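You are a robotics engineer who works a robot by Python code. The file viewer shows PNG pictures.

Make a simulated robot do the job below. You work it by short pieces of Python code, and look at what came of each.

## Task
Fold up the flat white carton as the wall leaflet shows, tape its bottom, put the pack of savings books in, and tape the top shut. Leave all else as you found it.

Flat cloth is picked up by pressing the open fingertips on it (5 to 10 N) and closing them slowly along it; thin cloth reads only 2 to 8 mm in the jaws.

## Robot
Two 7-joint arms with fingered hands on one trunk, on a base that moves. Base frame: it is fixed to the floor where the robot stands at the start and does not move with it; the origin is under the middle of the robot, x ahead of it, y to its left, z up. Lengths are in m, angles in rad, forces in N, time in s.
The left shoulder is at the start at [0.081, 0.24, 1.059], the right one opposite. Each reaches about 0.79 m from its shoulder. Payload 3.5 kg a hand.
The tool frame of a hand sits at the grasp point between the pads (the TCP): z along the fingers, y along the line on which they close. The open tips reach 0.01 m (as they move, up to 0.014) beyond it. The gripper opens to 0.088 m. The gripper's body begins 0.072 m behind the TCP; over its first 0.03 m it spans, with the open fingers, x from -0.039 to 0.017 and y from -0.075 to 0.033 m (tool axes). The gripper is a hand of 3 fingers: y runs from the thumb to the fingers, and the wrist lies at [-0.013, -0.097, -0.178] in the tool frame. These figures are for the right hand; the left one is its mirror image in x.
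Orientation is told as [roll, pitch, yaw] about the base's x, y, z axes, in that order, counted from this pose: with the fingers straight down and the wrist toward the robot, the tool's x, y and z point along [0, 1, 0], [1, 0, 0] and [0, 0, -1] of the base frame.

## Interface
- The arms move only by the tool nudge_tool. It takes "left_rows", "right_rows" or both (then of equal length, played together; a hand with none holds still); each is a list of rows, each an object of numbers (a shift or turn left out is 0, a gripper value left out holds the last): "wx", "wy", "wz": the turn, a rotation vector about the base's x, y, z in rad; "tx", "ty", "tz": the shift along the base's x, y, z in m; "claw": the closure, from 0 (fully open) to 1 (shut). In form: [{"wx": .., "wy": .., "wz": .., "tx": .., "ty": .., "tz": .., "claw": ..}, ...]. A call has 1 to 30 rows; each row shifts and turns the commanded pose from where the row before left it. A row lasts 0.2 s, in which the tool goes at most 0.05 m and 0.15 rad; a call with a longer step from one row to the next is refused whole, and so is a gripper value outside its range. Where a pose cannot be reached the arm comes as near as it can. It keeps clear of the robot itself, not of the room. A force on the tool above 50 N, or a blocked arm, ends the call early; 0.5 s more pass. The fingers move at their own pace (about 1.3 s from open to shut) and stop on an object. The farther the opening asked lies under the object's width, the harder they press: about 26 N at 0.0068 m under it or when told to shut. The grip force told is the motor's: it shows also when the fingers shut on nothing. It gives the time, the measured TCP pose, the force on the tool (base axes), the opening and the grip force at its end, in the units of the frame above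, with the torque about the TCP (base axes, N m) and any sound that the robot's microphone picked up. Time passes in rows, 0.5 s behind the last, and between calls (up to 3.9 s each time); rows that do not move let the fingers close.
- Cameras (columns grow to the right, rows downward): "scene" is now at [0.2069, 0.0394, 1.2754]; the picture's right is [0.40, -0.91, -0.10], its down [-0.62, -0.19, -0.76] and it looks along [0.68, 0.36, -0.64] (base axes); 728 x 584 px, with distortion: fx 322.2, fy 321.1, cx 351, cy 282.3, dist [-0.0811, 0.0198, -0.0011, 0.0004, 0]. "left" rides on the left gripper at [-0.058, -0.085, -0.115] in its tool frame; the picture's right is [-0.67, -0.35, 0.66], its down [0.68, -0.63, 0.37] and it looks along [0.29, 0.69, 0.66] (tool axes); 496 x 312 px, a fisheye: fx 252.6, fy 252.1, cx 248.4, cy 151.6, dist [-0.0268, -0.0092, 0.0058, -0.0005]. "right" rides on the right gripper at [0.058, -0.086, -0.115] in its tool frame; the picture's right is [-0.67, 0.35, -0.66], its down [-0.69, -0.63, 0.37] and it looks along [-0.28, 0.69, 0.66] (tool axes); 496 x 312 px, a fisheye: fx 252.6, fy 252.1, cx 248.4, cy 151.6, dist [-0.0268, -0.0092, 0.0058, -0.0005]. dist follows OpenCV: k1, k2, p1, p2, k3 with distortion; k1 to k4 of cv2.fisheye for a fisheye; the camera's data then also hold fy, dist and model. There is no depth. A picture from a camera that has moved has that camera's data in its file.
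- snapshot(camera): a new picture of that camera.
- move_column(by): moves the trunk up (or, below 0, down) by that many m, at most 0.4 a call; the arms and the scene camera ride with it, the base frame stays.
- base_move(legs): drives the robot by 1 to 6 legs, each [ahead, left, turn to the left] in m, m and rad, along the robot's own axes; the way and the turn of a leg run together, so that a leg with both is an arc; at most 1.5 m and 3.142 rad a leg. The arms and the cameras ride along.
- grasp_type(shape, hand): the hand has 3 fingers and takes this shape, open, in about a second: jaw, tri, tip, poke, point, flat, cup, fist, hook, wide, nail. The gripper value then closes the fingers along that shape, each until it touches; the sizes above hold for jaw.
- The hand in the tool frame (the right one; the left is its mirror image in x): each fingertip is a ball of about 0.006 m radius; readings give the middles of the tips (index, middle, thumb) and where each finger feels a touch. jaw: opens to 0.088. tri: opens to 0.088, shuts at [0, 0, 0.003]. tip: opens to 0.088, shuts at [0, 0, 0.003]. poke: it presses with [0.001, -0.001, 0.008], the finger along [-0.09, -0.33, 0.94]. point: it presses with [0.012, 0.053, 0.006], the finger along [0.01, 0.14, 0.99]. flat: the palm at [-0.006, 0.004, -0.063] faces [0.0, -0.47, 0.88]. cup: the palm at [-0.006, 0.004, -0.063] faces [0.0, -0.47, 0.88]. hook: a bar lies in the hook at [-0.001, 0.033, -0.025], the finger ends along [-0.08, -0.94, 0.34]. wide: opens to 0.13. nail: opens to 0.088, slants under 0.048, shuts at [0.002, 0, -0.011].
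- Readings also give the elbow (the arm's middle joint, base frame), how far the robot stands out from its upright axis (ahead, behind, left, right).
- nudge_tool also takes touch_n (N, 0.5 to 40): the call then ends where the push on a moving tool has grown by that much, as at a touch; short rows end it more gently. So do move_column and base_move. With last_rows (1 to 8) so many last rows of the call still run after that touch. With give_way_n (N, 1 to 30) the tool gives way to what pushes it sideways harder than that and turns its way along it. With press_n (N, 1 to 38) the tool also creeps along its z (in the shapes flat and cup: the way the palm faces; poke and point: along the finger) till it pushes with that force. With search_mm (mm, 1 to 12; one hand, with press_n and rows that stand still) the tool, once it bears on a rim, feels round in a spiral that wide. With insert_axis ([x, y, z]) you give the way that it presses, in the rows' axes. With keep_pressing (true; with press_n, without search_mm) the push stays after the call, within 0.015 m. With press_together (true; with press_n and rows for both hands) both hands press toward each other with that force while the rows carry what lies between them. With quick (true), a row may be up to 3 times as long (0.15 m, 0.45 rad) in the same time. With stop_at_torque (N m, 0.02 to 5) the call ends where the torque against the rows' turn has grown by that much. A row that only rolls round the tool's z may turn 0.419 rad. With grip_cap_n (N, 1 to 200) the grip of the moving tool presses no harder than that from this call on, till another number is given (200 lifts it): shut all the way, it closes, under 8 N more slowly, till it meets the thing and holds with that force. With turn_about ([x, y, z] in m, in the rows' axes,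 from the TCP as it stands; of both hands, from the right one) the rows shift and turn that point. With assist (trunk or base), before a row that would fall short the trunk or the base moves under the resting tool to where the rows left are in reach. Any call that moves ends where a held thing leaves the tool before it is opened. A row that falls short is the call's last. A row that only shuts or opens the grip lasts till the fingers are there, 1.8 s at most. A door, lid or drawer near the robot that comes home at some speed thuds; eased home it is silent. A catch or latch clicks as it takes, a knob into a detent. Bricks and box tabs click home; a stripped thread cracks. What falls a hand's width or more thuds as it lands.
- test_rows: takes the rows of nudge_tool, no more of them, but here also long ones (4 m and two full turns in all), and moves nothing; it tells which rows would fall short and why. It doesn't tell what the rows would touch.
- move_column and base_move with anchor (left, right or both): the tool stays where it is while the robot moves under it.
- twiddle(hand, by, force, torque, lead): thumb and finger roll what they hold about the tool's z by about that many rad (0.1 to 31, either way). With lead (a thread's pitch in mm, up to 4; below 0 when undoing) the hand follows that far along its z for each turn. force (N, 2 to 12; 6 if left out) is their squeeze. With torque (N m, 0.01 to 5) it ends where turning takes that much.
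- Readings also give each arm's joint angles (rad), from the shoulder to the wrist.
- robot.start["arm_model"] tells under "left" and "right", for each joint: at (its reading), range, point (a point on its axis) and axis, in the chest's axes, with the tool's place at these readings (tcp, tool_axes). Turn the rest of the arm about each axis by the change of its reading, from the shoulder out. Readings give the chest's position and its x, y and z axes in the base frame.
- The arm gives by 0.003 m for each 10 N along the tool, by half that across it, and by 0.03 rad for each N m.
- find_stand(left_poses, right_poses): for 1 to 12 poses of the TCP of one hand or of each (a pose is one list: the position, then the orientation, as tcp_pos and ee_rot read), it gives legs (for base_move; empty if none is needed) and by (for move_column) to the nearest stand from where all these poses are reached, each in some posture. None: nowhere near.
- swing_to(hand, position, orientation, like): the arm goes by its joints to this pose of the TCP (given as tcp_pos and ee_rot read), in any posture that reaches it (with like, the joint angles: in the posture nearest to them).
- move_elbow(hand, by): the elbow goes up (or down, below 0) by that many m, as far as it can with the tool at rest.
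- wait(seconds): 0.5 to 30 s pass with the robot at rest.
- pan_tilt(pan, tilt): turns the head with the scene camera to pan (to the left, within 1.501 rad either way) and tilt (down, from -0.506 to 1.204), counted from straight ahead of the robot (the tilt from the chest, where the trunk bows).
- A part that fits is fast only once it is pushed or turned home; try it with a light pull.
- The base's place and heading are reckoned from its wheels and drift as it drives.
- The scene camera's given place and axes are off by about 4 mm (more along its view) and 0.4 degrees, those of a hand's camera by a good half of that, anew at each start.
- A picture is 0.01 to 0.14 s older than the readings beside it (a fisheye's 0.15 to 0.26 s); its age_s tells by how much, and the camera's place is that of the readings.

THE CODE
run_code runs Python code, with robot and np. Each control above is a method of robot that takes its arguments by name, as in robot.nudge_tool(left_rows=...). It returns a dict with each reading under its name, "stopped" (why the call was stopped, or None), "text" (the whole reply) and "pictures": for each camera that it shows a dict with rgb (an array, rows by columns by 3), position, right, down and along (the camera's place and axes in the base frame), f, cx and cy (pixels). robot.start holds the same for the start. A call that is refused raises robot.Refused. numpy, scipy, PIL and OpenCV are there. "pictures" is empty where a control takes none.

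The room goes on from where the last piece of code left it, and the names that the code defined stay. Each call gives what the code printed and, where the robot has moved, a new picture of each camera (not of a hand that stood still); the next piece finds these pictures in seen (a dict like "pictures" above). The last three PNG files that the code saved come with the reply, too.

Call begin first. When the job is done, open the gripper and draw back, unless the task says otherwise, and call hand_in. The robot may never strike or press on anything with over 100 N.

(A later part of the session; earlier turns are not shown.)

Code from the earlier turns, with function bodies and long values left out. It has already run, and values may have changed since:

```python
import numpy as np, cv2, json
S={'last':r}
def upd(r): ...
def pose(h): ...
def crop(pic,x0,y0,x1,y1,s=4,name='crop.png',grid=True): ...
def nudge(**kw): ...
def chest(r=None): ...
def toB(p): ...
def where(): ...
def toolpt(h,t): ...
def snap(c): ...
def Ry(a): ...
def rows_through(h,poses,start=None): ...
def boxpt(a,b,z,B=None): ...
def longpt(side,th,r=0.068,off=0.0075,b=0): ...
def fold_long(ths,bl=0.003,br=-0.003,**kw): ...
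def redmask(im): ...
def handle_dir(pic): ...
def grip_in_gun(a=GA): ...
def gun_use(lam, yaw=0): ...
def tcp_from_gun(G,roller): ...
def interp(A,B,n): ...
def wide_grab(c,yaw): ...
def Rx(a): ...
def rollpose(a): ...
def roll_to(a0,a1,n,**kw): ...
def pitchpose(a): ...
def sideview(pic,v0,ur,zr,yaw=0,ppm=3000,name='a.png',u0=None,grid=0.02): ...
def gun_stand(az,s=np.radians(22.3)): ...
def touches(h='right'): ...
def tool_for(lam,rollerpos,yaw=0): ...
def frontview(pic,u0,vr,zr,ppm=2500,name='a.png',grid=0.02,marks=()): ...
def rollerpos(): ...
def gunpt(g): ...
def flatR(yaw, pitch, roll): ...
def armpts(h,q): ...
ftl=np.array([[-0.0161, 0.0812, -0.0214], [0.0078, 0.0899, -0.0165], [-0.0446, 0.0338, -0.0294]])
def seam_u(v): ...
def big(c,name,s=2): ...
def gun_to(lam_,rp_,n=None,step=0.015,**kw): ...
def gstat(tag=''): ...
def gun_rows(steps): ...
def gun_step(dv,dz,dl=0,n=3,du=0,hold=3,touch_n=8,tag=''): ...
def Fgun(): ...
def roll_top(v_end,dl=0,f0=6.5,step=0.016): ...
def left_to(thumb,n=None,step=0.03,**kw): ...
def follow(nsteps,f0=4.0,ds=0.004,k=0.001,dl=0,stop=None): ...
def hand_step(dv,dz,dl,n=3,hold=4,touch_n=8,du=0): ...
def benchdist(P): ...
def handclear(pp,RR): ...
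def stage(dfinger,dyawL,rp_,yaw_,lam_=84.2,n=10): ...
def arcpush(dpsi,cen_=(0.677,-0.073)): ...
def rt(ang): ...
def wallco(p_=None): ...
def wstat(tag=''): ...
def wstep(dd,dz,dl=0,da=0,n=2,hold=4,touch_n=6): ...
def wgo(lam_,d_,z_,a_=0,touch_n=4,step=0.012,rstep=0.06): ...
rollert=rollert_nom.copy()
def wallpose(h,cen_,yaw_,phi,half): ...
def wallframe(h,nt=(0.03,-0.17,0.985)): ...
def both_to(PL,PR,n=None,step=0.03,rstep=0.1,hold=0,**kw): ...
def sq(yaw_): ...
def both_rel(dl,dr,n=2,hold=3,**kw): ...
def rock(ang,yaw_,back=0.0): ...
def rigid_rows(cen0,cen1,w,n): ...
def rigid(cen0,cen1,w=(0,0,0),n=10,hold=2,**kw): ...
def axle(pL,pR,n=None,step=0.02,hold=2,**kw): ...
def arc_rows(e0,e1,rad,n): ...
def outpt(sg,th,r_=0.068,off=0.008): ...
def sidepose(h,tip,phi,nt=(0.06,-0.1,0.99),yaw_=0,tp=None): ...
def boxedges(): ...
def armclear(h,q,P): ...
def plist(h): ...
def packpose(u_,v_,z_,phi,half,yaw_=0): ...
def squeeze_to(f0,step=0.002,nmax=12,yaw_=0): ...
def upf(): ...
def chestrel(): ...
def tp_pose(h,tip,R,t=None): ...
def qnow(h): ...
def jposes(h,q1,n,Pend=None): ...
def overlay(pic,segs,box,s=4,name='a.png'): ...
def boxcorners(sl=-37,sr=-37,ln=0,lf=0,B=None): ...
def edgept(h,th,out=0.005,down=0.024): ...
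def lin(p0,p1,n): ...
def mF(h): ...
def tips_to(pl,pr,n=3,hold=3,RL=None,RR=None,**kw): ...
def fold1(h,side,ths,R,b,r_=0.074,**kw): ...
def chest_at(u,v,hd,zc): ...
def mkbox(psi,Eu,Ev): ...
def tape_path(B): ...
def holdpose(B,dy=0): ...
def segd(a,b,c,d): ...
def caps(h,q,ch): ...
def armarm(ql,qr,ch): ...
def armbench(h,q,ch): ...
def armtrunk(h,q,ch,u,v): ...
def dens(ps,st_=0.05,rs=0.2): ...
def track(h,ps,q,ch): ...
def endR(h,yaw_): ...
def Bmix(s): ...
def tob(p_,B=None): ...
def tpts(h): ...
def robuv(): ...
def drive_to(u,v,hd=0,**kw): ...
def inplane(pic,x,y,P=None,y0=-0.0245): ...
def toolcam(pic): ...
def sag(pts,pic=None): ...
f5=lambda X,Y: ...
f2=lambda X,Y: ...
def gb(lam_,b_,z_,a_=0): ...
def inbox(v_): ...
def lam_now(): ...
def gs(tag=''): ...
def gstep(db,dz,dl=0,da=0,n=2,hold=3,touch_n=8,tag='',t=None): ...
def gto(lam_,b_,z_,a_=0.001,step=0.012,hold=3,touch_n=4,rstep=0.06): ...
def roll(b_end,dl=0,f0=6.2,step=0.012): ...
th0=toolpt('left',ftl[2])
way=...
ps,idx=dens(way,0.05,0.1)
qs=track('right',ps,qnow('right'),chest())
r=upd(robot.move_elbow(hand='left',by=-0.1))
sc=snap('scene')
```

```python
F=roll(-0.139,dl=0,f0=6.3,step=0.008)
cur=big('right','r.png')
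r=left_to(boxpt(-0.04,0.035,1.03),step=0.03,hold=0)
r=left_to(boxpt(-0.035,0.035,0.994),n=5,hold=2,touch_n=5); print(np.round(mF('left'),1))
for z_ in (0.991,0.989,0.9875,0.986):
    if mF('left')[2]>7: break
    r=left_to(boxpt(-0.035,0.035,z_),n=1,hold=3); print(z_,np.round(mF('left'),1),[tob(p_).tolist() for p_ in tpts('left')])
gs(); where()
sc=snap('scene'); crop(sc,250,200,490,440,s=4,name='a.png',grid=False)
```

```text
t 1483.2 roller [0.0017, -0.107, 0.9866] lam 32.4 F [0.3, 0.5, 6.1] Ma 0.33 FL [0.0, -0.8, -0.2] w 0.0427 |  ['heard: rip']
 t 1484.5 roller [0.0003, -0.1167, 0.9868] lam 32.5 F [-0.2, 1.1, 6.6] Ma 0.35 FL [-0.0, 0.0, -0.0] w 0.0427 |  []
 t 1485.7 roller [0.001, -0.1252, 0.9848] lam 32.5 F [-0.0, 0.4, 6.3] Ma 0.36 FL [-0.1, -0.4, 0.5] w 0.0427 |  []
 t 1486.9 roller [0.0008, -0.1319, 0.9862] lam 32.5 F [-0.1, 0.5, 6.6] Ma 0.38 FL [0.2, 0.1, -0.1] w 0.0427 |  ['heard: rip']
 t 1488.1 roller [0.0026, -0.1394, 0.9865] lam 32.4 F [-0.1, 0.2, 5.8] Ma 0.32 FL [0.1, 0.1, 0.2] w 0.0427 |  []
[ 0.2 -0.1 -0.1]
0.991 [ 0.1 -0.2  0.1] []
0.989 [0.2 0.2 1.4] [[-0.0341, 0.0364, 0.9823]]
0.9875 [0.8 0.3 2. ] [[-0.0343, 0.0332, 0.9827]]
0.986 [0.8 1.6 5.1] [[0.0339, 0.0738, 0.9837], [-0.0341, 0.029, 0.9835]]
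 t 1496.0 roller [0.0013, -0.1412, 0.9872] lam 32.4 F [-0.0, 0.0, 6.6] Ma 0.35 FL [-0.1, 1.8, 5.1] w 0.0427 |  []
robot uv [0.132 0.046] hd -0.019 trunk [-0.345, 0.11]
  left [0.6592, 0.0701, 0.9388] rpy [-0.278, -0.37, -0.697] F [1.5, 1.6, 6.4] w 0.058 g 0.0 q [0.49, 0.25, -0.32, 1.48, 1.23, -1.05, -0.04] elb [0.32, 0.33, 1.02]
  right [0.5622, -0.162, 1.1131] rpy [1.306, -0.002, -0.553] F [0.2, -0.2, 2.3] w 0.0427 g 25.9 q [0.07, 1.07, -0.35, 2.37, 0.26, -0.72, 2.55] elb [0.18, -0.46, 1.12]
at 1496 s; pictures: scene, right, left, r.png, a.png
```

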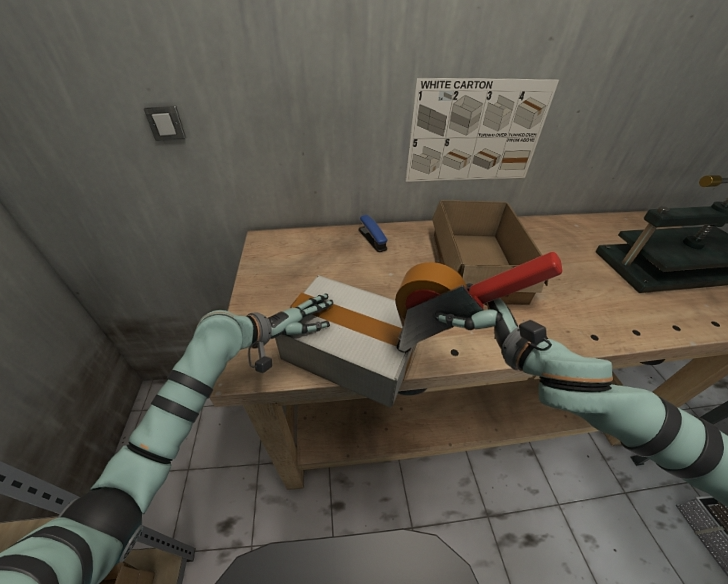

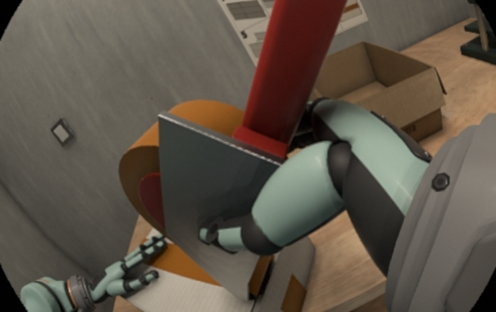

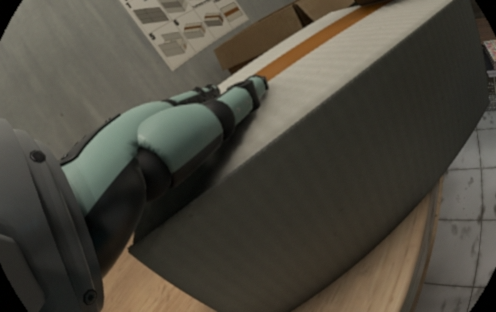

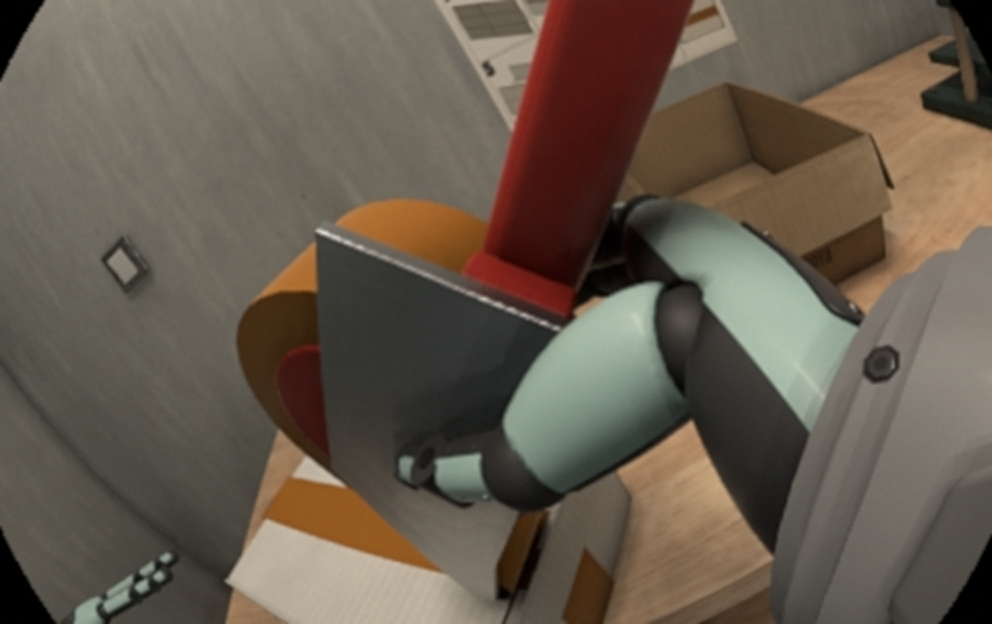

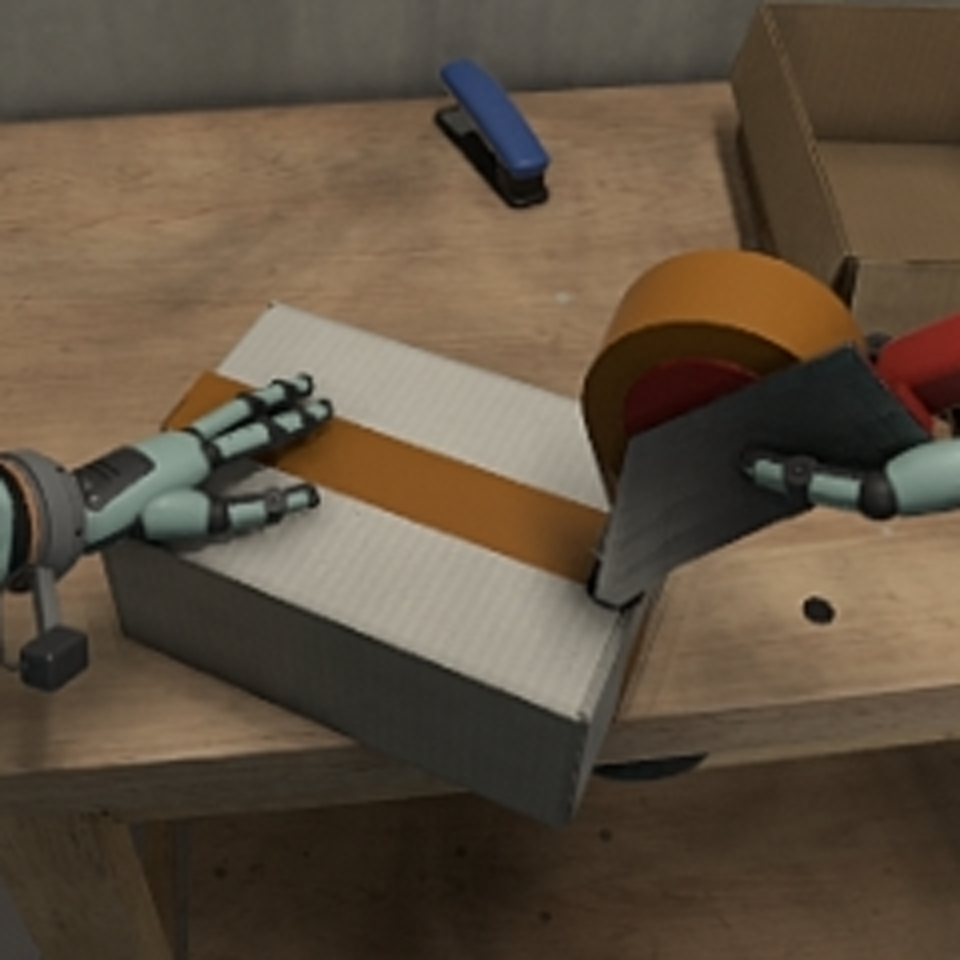

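```python
NOMPT={'c1':(286,237),'c2':(545,305),'nose':(538,598)}
def sag2(d,pic=None):
    pic=pic or snap('right'); ks=list(d)
    A=np.array([inplane(pic,NOMPT[k][0]/2-.25,NOMPT[k][1]/2-.25)[[0,2]] for k in ks]); B=np.array([inplane(pic,d[k][0]/2-.25,d[k][1]/2-.25)[[0,2]] for k in ks])
    a=A-A.mean(0); b=B-B.mean(0); th=np.arctan2((a[:,0]*b[:,1]-a[:,1]*b[:,0]).sum(),(a*b).sum())
    M=np.array([[np.cos(th),-np.sin(th)],[np.sin(th),np.cos(th)]]); t_=B.mean(0)-M@A.mean(0); rl=M@rollert[[0,2]]+t_
    tr=np.array([rl[0],0.008,rl[1]]); print('back-rot %.1f'%np.degrees(th),'shift',np.round(t_,4),'tool roller',np.round(tr,4),'true',tob(toolpt('right',tr)),'tcp',tob(toB(pose('right')[0])),'lam true %.1f'%(lam_now()-np.degrees(th))); return tr
TR=sag2({'c1':(320,232),'nose':(500,593)})
r=left_to(boxpt(-0.035,0.035,0.9845),n=1,hold=3); print(np.round(mF('left'),1))
F=gstep(0,0.006,n=2,t=TR,touch_n=None); F=gstep(-0.012,0.008,n=2,t=TR,touch_n=None)
for i in range(3):
    F=gstep(-0.002,0,dl=14,n=4,hold=1,t=TR,touch_n=4); print('   ',tob(toolpt('right',TR)),np.round(qnow('right'),2))
    if S['last']['stopped']: break
cur=big('right','r.png'); sc=snap('scene'); crop(sc,330,240,600,480,s=4,name='a.png',grid=False)
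```

```text
back-rot -9.4 shift [-0.0029  0.0041] tool roller [-0.1026  0.008   0.0889] true [ 0.0012 -0.118   0.9908] tcp [-0.0068 -0.177   1.1131] lam true 41.7
[ 1.3  0.5 10.4]
 t 1498.8 roller [-0.0002, -0.142, 0.9905] lam 32.0 F [-0.1, -0.0, 1.8] Ma 0.01 FL [0.5, 0.1, 13.1] w 0.0427 |  []
 t 1501.0 roller [0.0007, -0.1525, 0.9983] lam 31.7 F [-0.1, -0.0, -0.1] Ma -0.02 FL [0.8, 0.4, 14.0] w 0.0422 |  []
 t 1503.9 roller [-0.0008, -0.1523, 0.9961] lam 45.8 F [1.1, 0.5, 0.0] Ma -0.05 FL [-2.2, -2.0, 13.2] w 0.0422 |  []
    [-9.000e-04 -1.306e-01  1.005e+00] [-0.2   0.91 -0.16  2.3   0.03 -0.31  2.5 ]
 t 1505.7 roller [0.0007, -0.1532, 0.9893] lam 59.9 F [0.5, -0.4, 0.0] Ma -0.05 FL [-1.4, -1.7, 12.8] w 0.0422 |  []
    [ 7.0000e-04 -1.3430e-01  1.0033e+00] [-0.3   0.65 -0.09  2.13 -0.12  0.12  2.37]
 t 1507.4 roller [0.0005, -0.1509, 0.9834] lam 74.1 F [-0.1, -0.6, -0.4] Ma -0.04 FL [-3.0, -1.7, 12.8] w 0.0422 |  []
    [ 5.0000e-04 -1.3600e-01  1.0016e+00] [-0.3   0.44 -0.05  1.9  -0.24  0.54  2.27]
at 1507 s; pictures: scene, right, r.png, a.png
```

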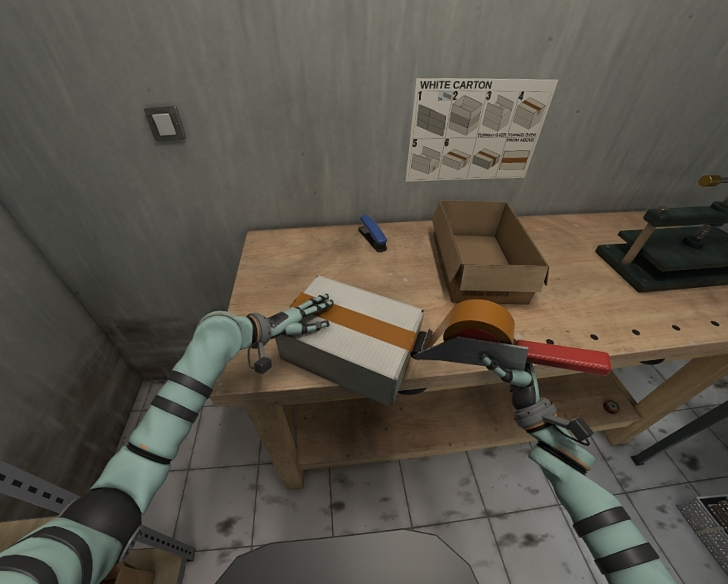

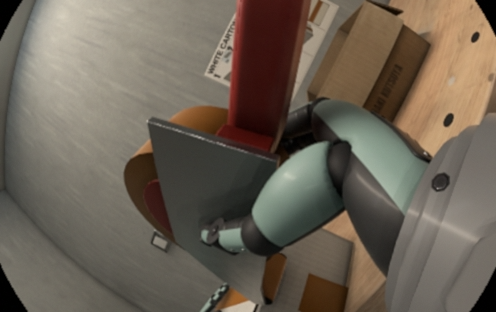

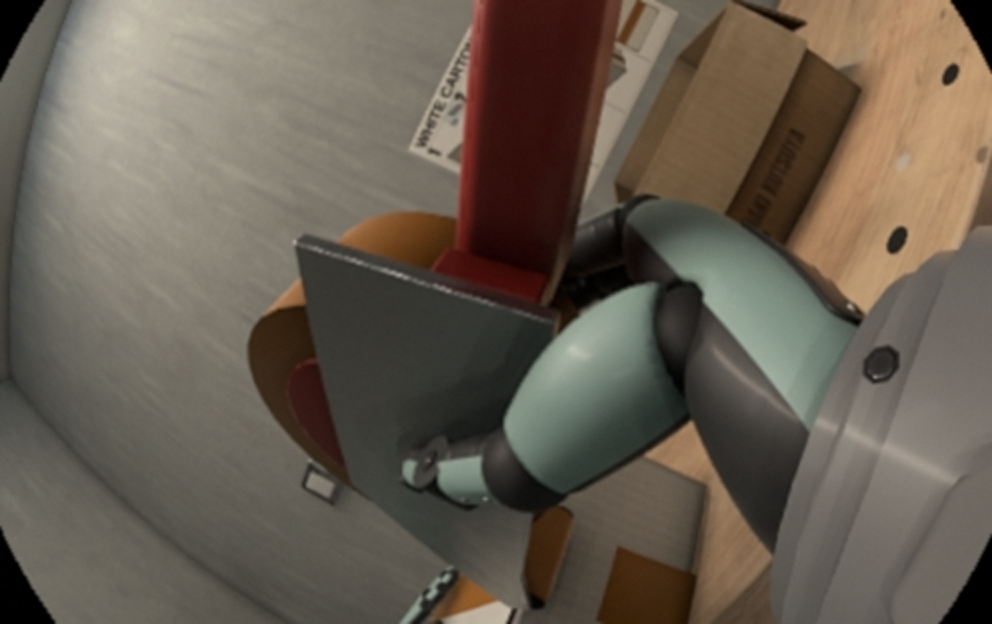

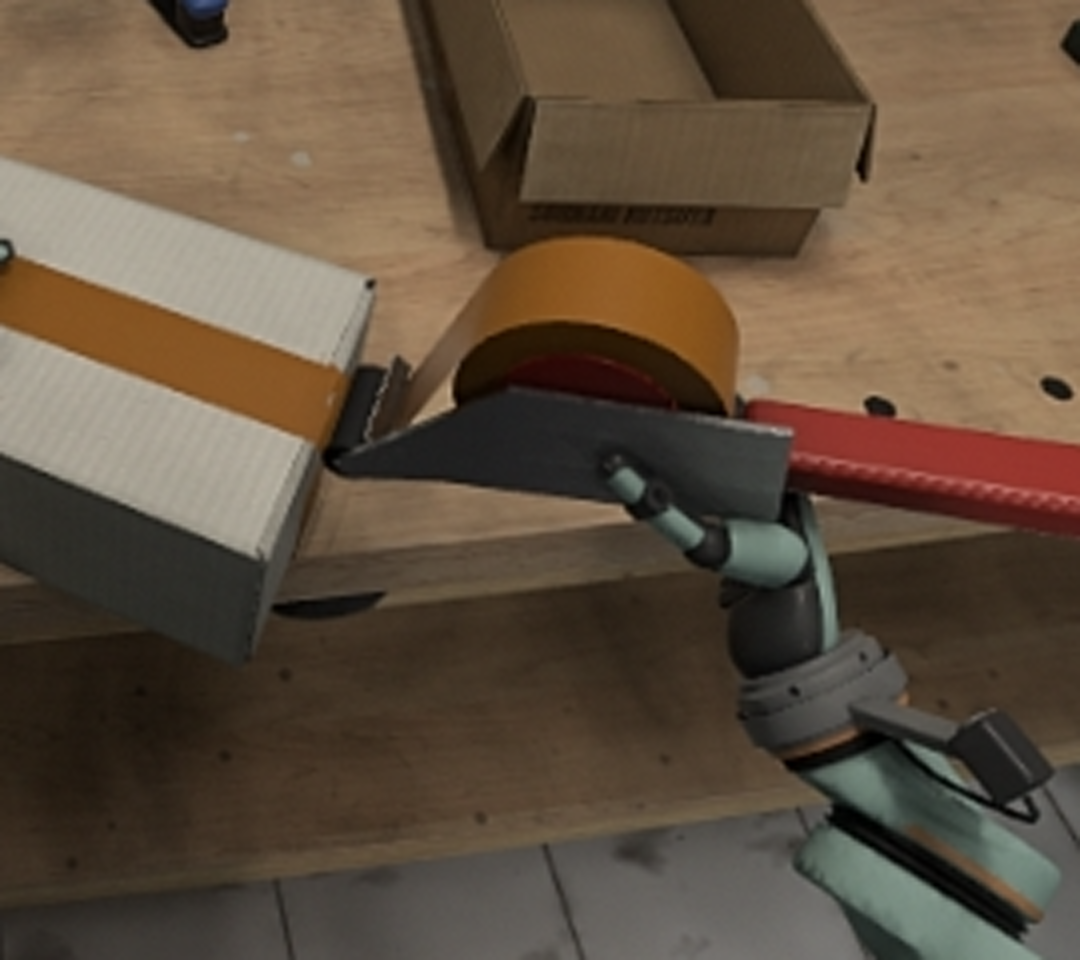

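```python
TR=sag2({'c1':(299,242),'c2':(555,316),'nose':(527,603)})
for i in range(3):
    F=gstep(-0.001,0,dl=11.5,n=4,hold=1,t=TR,touch_n=4); print('   ',tob(toolpt('right',TR)),np.round(qnow('right'),2),'bench',round(armbench('right',qnow('right'),chest()),3))
    if S['last']['stopped']: break
cur=big('right','r.png'); sc=snap('scene'); crop(sc,330,260,600,500,s=4,name='a.png',grid=False)
```

```text
back-rot -2.9 shift [-0.0038  0.0042] tool roller [-0.1124  0.008   0.0772] true [ 5.000e-04 -1.420e-01  9.876e-01] tcp [-0.0071 -0.2614  1.0536] lam true 77.0
 t 1508.9 roller [0.0002, -0.1512, 0.9829] lam 85.4 F [0.2, 0.7, 0.2] Ma 0.01 FL [-1.5, -2.6, 12.3] w 0.0423 |  []
    [ 2.000e-04 -1.433e-01  9.887e-01] [-0.26  0.33 -0.05  1.7  -0.24  0.85  2.18] bench 0.116
 t 1510.7 roller [0.0013, -0.1504, 0.9818] lam 96.9 F [-1.1, -0.3, -0.7] Ma -0.04 FL [-2.2, -2.7, 12.7] w 0.0423 |  []
    [ 0.0013 -0.1438  0.9891] [-0.18  0.24 -0.06  1.47 -0.25  1.15  2.09] bench 0.092
 t 1512.7 roller [0.0021, -0.1501, 0.9804] lam 108.5 F [-0.3, -0.0, 0.0] Ma 0.04 FL [-1.7, -0.9, 13.2] w 0.0423 |  []
    [ 0.0021 -0.1451  0.9889] [-0.06  0.2  -0.12  1.2  -0.22  1.49  1.98] bench 0.073
at 1513 s; pictures: scene, right, r.png, a.png
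```

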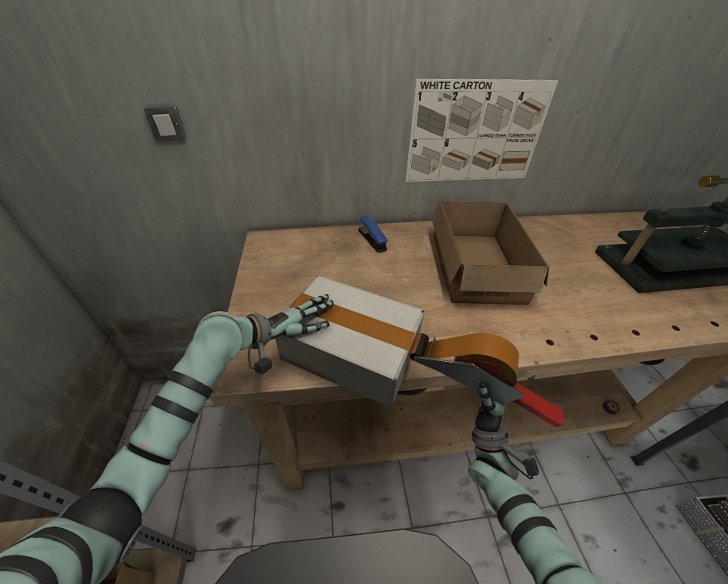

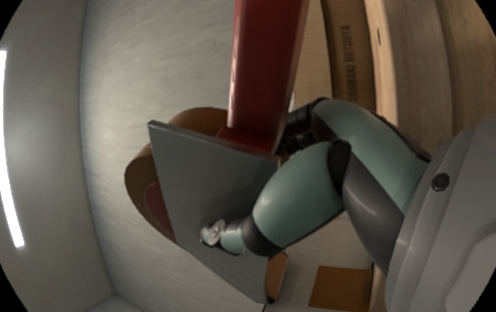

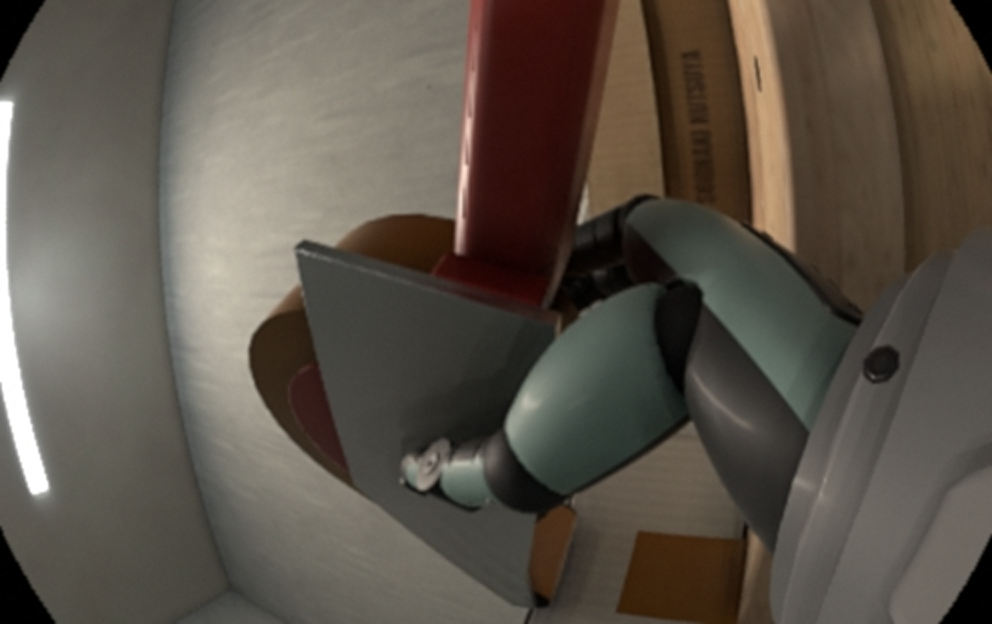

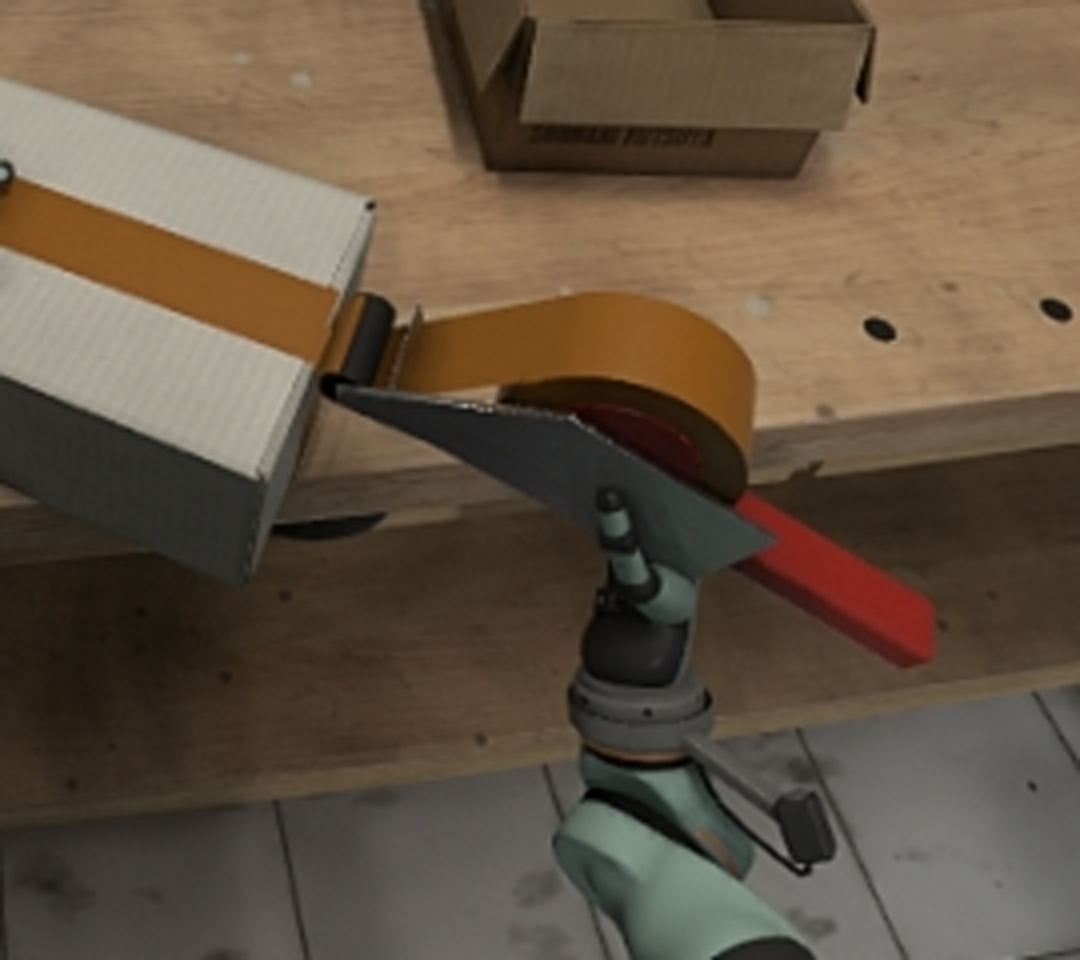

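```python
TR=sag2({'c1':(300,247),'c2':(555,318),'nose':(531,603)})
z_=tob(toolpt('right',TR))[2]
F=gstep(-0.002,0.972-z_,n=3,t=TR,touch_n=4); print('   ',tob(toolpt('right',TR)))
for i in range(12):
    if -F[1]>4.6 or S['last']['stopped']: break
    F=gstep(0.002 if -F[1]<2 else 0.001,0,n=1,hold=3,t=TR,touch_n=7); print('   ',tob(toolpt('right',TR)))
cur=big('right','r.png')
```

```text
back-rot -2.2 shift [-0.0044  0.0035] tool roller [-0.114   0.008   0.0751] true [ 0.0021 -0.1448  0.9862] tcp [-0.0052 -0.2809  0.9759] lam true 110.7
 t 1514.0 roller [0.0006, -0.1523, 0.9676] lam 108.5 F [0.1, -0.2, 0.1] Ma 0.04 FL [-1.2, -2.2, 12.7] w 0.0423 |  []
    [ 6.000e-04 -1.470e-01  9.734e-01]
 t 1515.2 roller [0.0003, -0.1493, 0.9671] lam 108.5 F [0.1, 0.1, -0.3] Ma -0.01 FL [-1.0, -2.2, 12.9] w 0.0423 |  []
    [ 3.000e-04 -1.440e-01  9.729e-01]
 t 1516.5 roller [0.0014, -0.1479, 0.9656] lam 108.5 F [-0.1, -0.3, -0.2] Ma 0.02 FL [-1.3, -2.2, 12.7] w 0.0423 |  []
    [ 0.0014 -0.1426  0.9714]
 t 1517.8 roller [0.0013, -0.1458, 0.9671] lam 108.5 F [0.0, -0.5, -0.1] Ma 0.01 FL [-1.0, -2.0, 13.1] w 0.0423 |  []
    [ 0.0013 -0.1405  0.9729]
 t 1519.1 roller [0.0017, -0.1454, 0.9673] lam 108.5 F [-0.2, -3.8, -0.6] Ma -0.01 FL [-1.1, -1.6, 12.3] w 0.0423 |  ['heard: rip']
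    [ 0.0018 -0.1401  0.9732]
 t 1520.1 roller [-0.0001, -0.146, 0.9656] lam 108.6 F [0.2, -5.5, -0.5] Ma 0.01 FL [-2.1, -0.5, 11.4] w 0.0423 |  []
    [-0.     -0.1407  0.9714]
at 1520 s; pictures: scene, right, r.png
```

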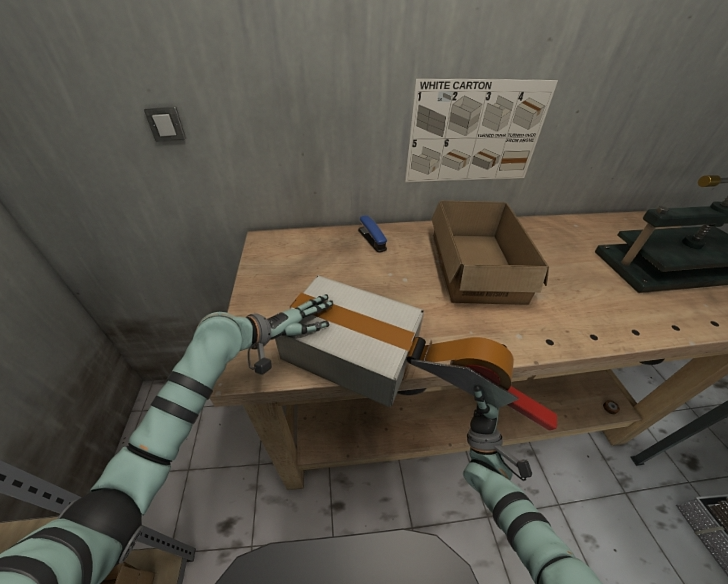

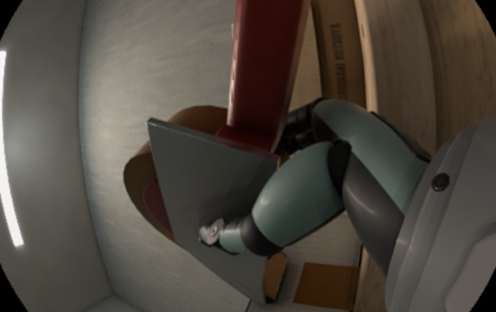

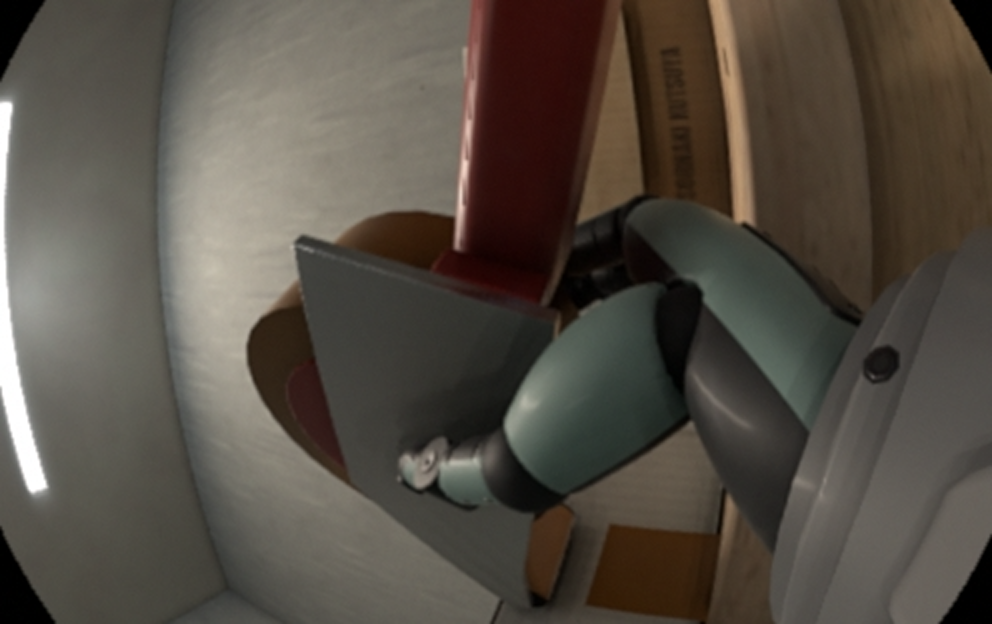

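```python
for i in range(7):
    F=gstep(np.clip((5.6+F[1])*0.00035,-0.0008,0.0008),-0.0057,n=2,hold=3,t=TR,touch_n=7); print('   ',tob(toolpt('right',TR)),'bench',round(armbench('right',qnow('right'),chest()),3))
    if S['last']['stopped']: break
cur=big('right','r.png'); sc=snap('scene'); crop(sc,330,260,600,500,s=4,name='a.png',grid=False)
```

```text
t 1521.4 roller [0.0013, -0.1449, 0.9618] lam 108.7 F [0.2, -4.8, 0.3] Ma 0.13 FL [-2.2, -1.4, 11.5] w 0.0423 |  []
    [ 0.0014 -0.1396  0.9676] bench 0.067
 t 1522.9 roller [0.0013, -0.1439, 0.9571] lam 109.0 F [0.1, -5.2, 0.6] Ma 0.10 FL [-2.5, -0.8, 11.5] w 0.0423 |  ['heard: rip']
    [ 0.0013 -0.1387  0.963 ] bench 0.066
 t 1524.4 roller [0.0011, -0.1433, 0.9487] lam 108.8 F [0.3, -4.5, 0.4] Ma 0.10 FL [-2.1, -1.4, 12.3] w 0.0421 |  []
    [ 0.0011 -0.1381  0.9546] bench 0.067
 t 1525.7 roller [0.0017, -0.1431, 0.9442] lam 108.9 F [0.3, -4.7, 0.5] Ma 0.14 FL [-2.5, -1.6, 11.8] w 0.0421 |  []
    [ 0.0017 -0.1378  0.95  ] bench 0.066
 t 1526.9 roller [0.0014, -0.1441, 0.9384] lam 108.9 F [0.1, -5.1, 0.3] Ma 0.13 FL [-2.9, -1.3, 11.2] w 0.0421 |  []
    [ 0.0014 -0.1388  0.9442] bench 0.067
 t 1528.1 roller [0.002, -0.1418, 0.9319] lam 108.9 F [-0.0, -4.1, 0.7] Ma 0.17 FL [-2.9, -1.2, 11.5] w 0.0421 |  ['heard: rip']
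    [ 0.002  -0.1365  0.9377] bench 0.066
 t 1529.3 roller [0.0014, -0.1432, 0.9287] lam 108.9 F [-0.3, -5.1, 0.7] Ma 0.14 FL [-2.3, -1.8, 11.4] w 0.0427 |  []
    [ 0.0014 -0.1379  0.9346] bench 0.067
at 1529 s; pictures: scene, right, r.png, a.png
```

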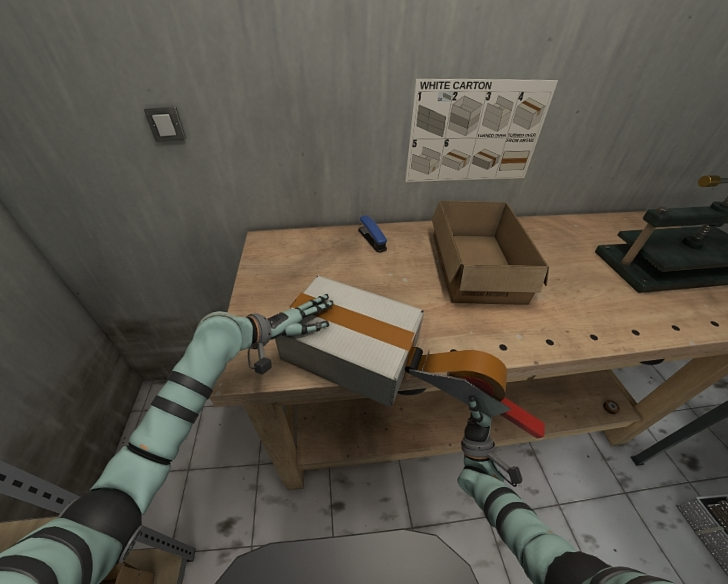

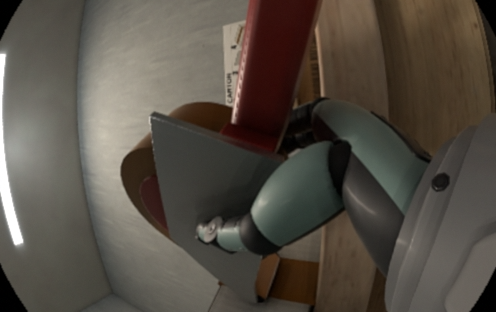

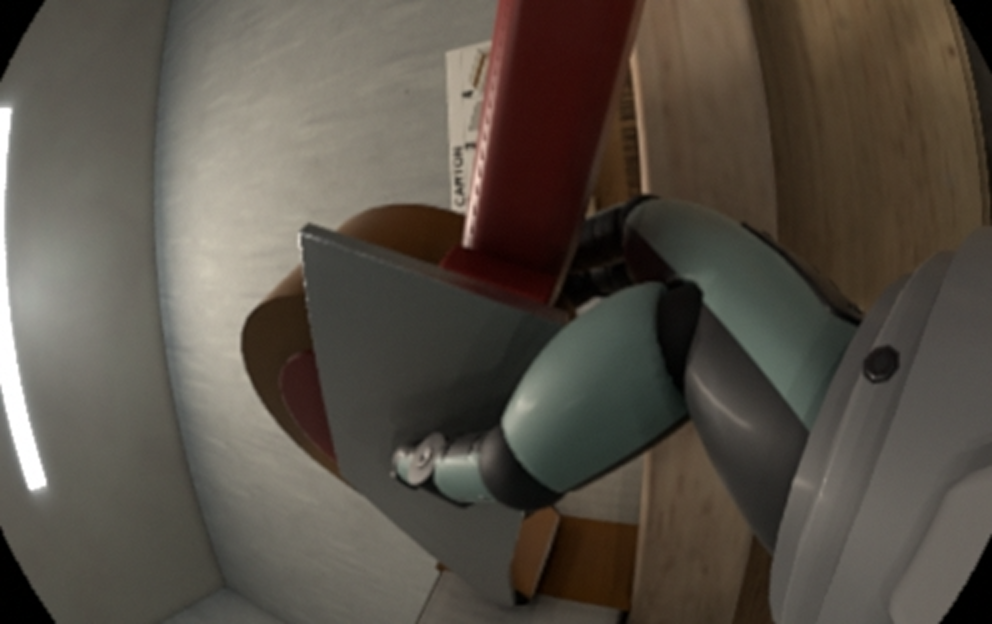

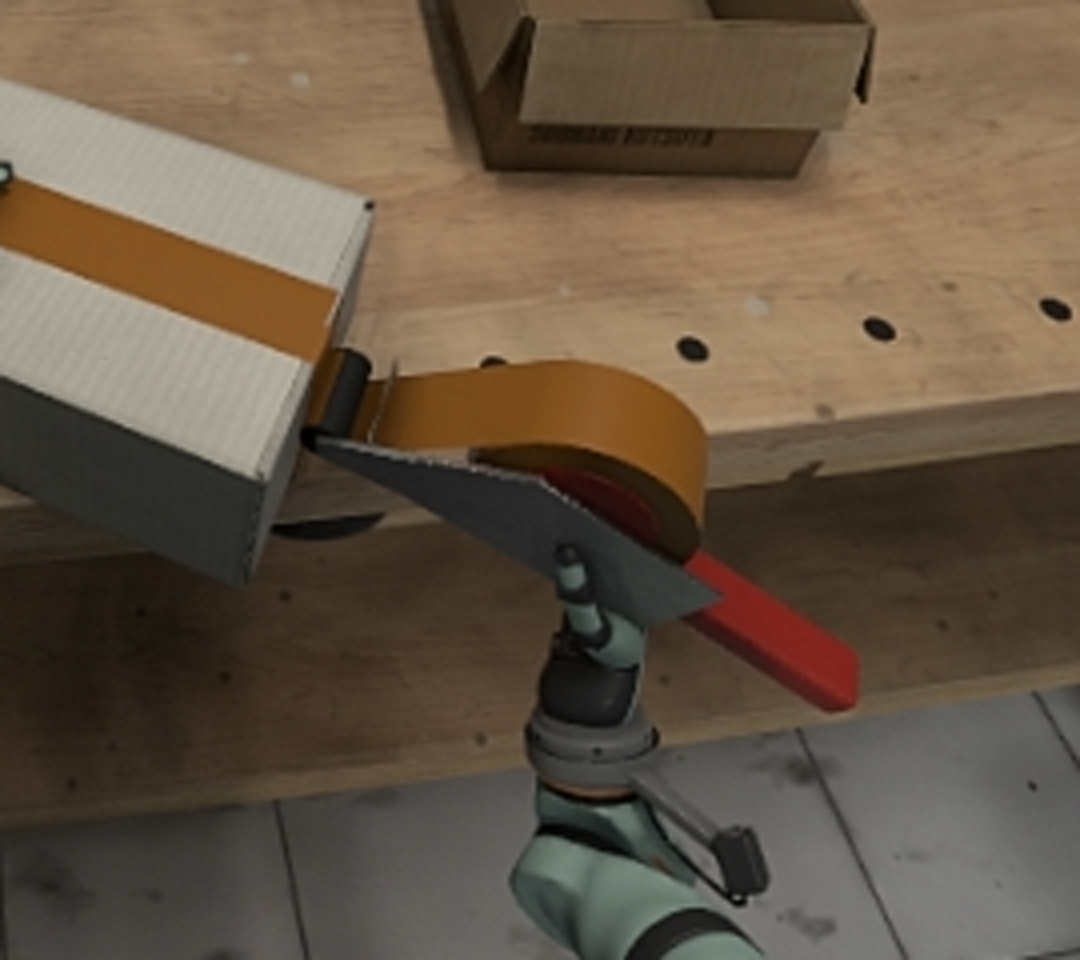

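```python
F=gstep(0.0003,-0.005,n=2,hold=3,t=TR,touch_n=7)
F=gstep(-0.01,0,n=3,hold=1,t=TR,touch_n=None)
for i in range(5):
    F=gstep(-0.02,0.006,n=3,hold=1,t=TR,touch_n=6)
    if 'snap' in S['last']['text'] or S['last']['stopped']: break
where()
cur=big('right','r.png'); sc=snap('scene'); crop(sc,250,240,600,500,s=3,name='a.png',grid=False)
```

```text
t 1530.7 roller [0.0016, -0.1432, 0.9219] lam 108.9 F [-0.0, -6.8, 0.3] Ma 0.20 FL [-2.2, -0.7, 11.4] w 0.0427 |  []
 t 1532.0 roller [-0.0001, -0.1512, 0.9223] lam 108.5 F [-0.2, 0.8, 0.6] Ma -0.01 FL [-0.2, -2.0, 12.6] w 0.0427 |  ['heard: snap, rip']
 t 1533.5 roller [0.0003, -0.1708, 0.9282] lam 108.5 F [-0.5, -0.1, 0.7] Ma -0.01 FL [-1.1, -1.4, 12.9] w 0.0427 |  []
 t 1535.2 roller [-0.0005, -0.1903, 0.933] lam 108.5 F [0.8, 0.6, -0.4] Ma -0.02 FL [-1.3, -1.2, 12.4] w 0.0427 |  []
 t 1536.7 roller [0.0, -0.21, 0.9398] lam 108.5 F [1.2, 0.2, 0.0] Ma -0.01 FL [-1.4, -0.9, 11.7] w 0.0425 |  []
 t 1538.2 roller [0.0015, -0.2296, 0.9447] lam 108.5 F [-0.1, -0.6, 0.6] Ma -0.04 FL [-1.5, -1.3, 13.3] w 0.0425 |  []
 t 1539.5 roller [0.0008, -0.2516, 0.9514] lam 108.5 F [-0.4, -0.3, 0.1] Ma 0.00 FL [-1.9, -0.1, 13.5] w 0.0425 |  ['heard: snap']
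robot uv [0.132 0.046] hd -0.019 trunk [-0.345, 0.11]
  left [0.6586, 0.0694, 0.9393] rpy [-0.272, -0.383, -0.704] F [-1.7, 0.9, 13.5] w 0.0598 g 0.0 q [0.49, 0.25, -0.32, 1.48, 1.24, -1.04, -0.08] elb [0.32, 0.33, 1.02]
  right [0.4535, -0.3364, 0.9469] rpy [2.635, 0.002, -0.553] F [-0.5, -0.0, -4.0] w 0.0425 g 25.9 q [-0.11, 0.38, -0.15, 1.03, -0.2, 1.76, 1.97] elb [0.13, -0.31, 0.99]
at 1540 s; pictures: scene, right, r.png, a.png
```

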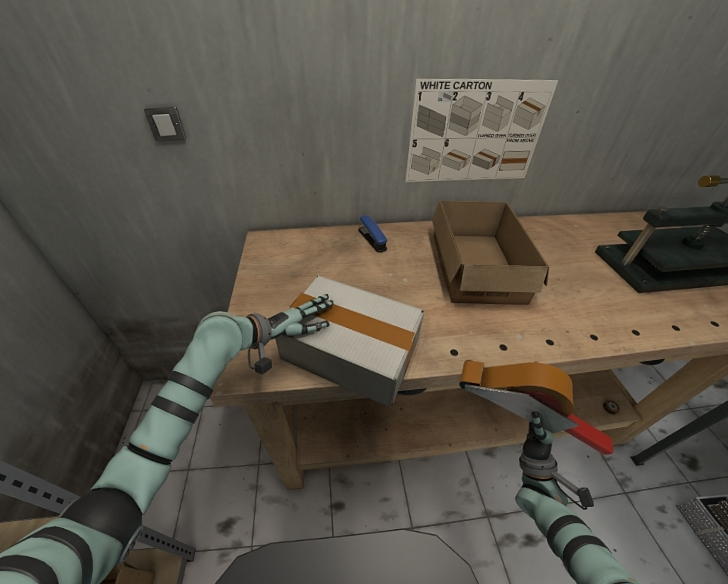

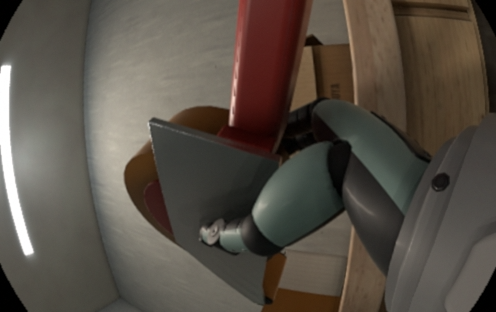

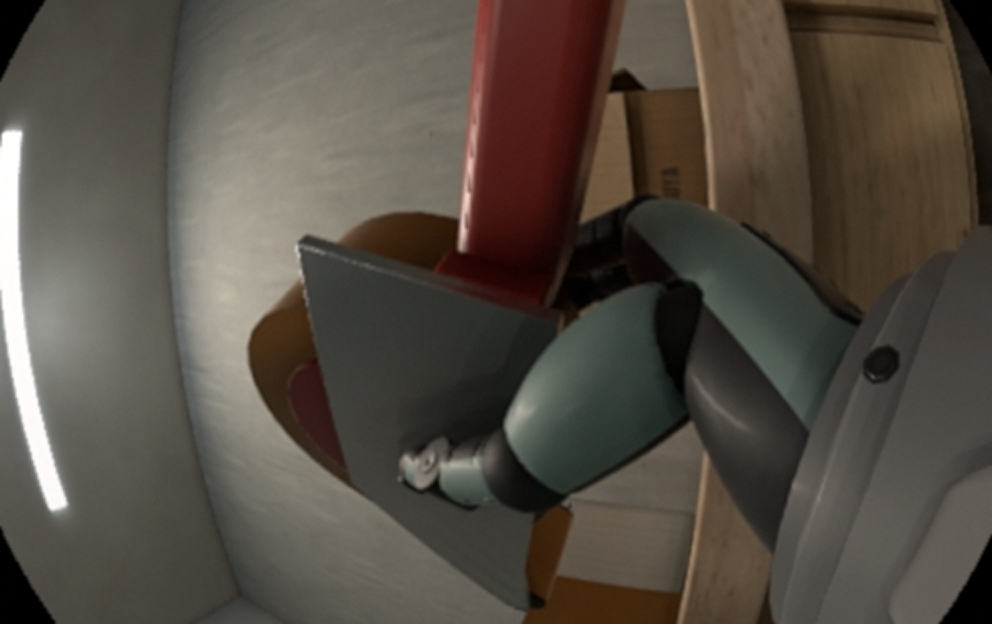

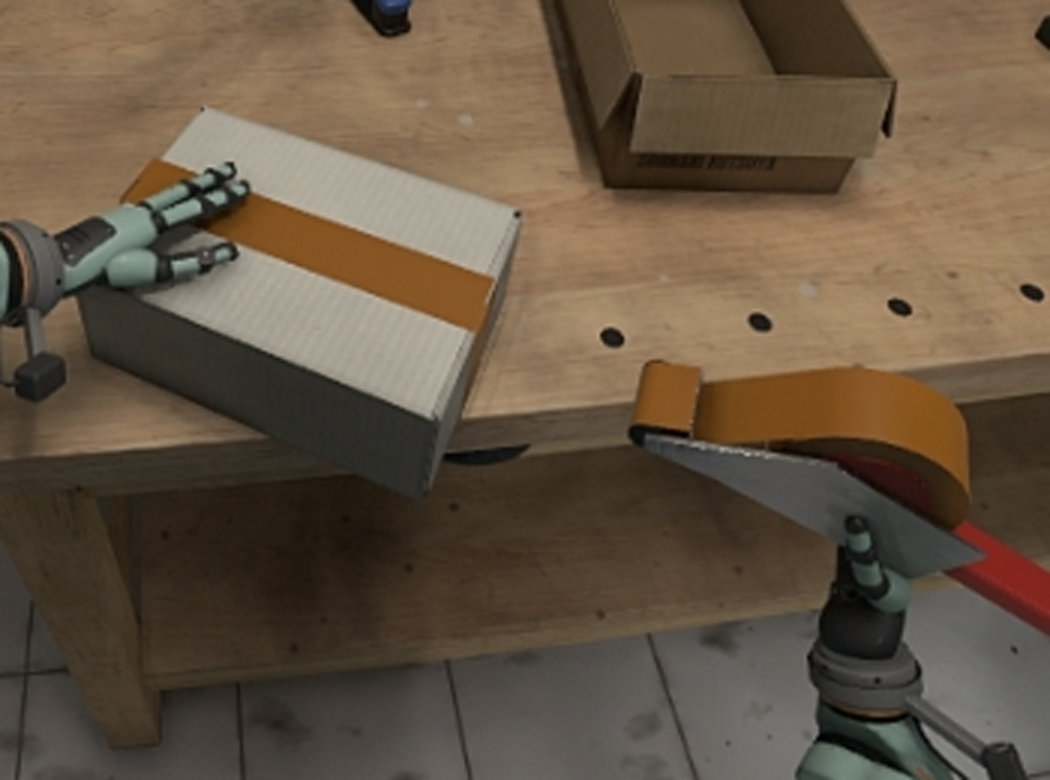

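```python
way=[pose('right'),gb(100,-0.22,1.02),gb(70,-0.17,1.06),gb(40,-0.12,1.09),tool_for(30,(0.58,-0.14,1.11),-0.2),tool_for(30,(0.58,-0.13,1.11),0)]
ps,idx=dens(way,0.04,0.085); print(len(ps))
qs=track('right',ps,qnow('right'),chest()); print(len(qs),[np.round(qs[i],2).tolist() for i in idx if i<len(qs)])
rr=rows_through('right',ps[1:]); t=robot.test_rows(right_rows=rr[:30])['text']; print(t[:300])
r=left_to(boxpt(-0.035,0.035,1.0),n=4,hold=0); r=left_to(boxpt(-0.06,0.16,1.10),n=6,hold=0); print(np.round(toB(r['left_elbow']),2))
if t.startswith('every') and len(rr)<=30:
    r=nudge(right_rows=rr); where()
sc=snap('scene'); crop(sc,240,220,480,440,s=4,name='a.png',grid=False)
```

```text
26
26 [[-0.1, 0.41, -0.21, 1.02, -0.15, 1.78, 1.94], [-0.27, 0.55, -0.2, 1.58, 0.13, 1.25, 1.92], [-0.34, 0.76, -0.05, 2.18, 0.62, 0.27, 1.76], [0.15, 0.6, 0.04, 2.46, 0.85, -1.11, 2.06], [0.29, 0.99, 0.09, 2.23, 1.58, -1.0, 1.64], [0.39, 0.98, 0.04, 2.07, 1.91, -1.04, 1.32]]
every row is in reach
right fingertips at the last pose, as now bent (base frame): [[0.62, -0.082, 1.24], [0.62, -0.086, 1.226], [0.559, -0.092, 1.235]]
[0.36 0.41 1.08]
robot uv [0.132 0.046] hd -0.019 trunk [-0.345, 0.11]
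  left [0.7052, 0.191, 1.0507] rpy [-0.267, -0.365, -0.702] F [0.2, -0.5, -0.2] w 0.0589 g 0.0 q [0.65, 0.53, -0.16, 1.48, 1.61, -1.32, 0.01] elb [0.36, 0.4, 1.08]
  right [0.573, -0.1593, 1.2371] rpy [1.26, -0.001, 0.002] F [-0.2, 0.2, -4.5] w 0.042 g 26.1 q [0.45, 1.42, -0.31, 2.1, 2.16, -0.5, 0.98] elb [0.24, -0.49, 1.24]
at 1549 s; pictures: scene, right, left, a.png
```

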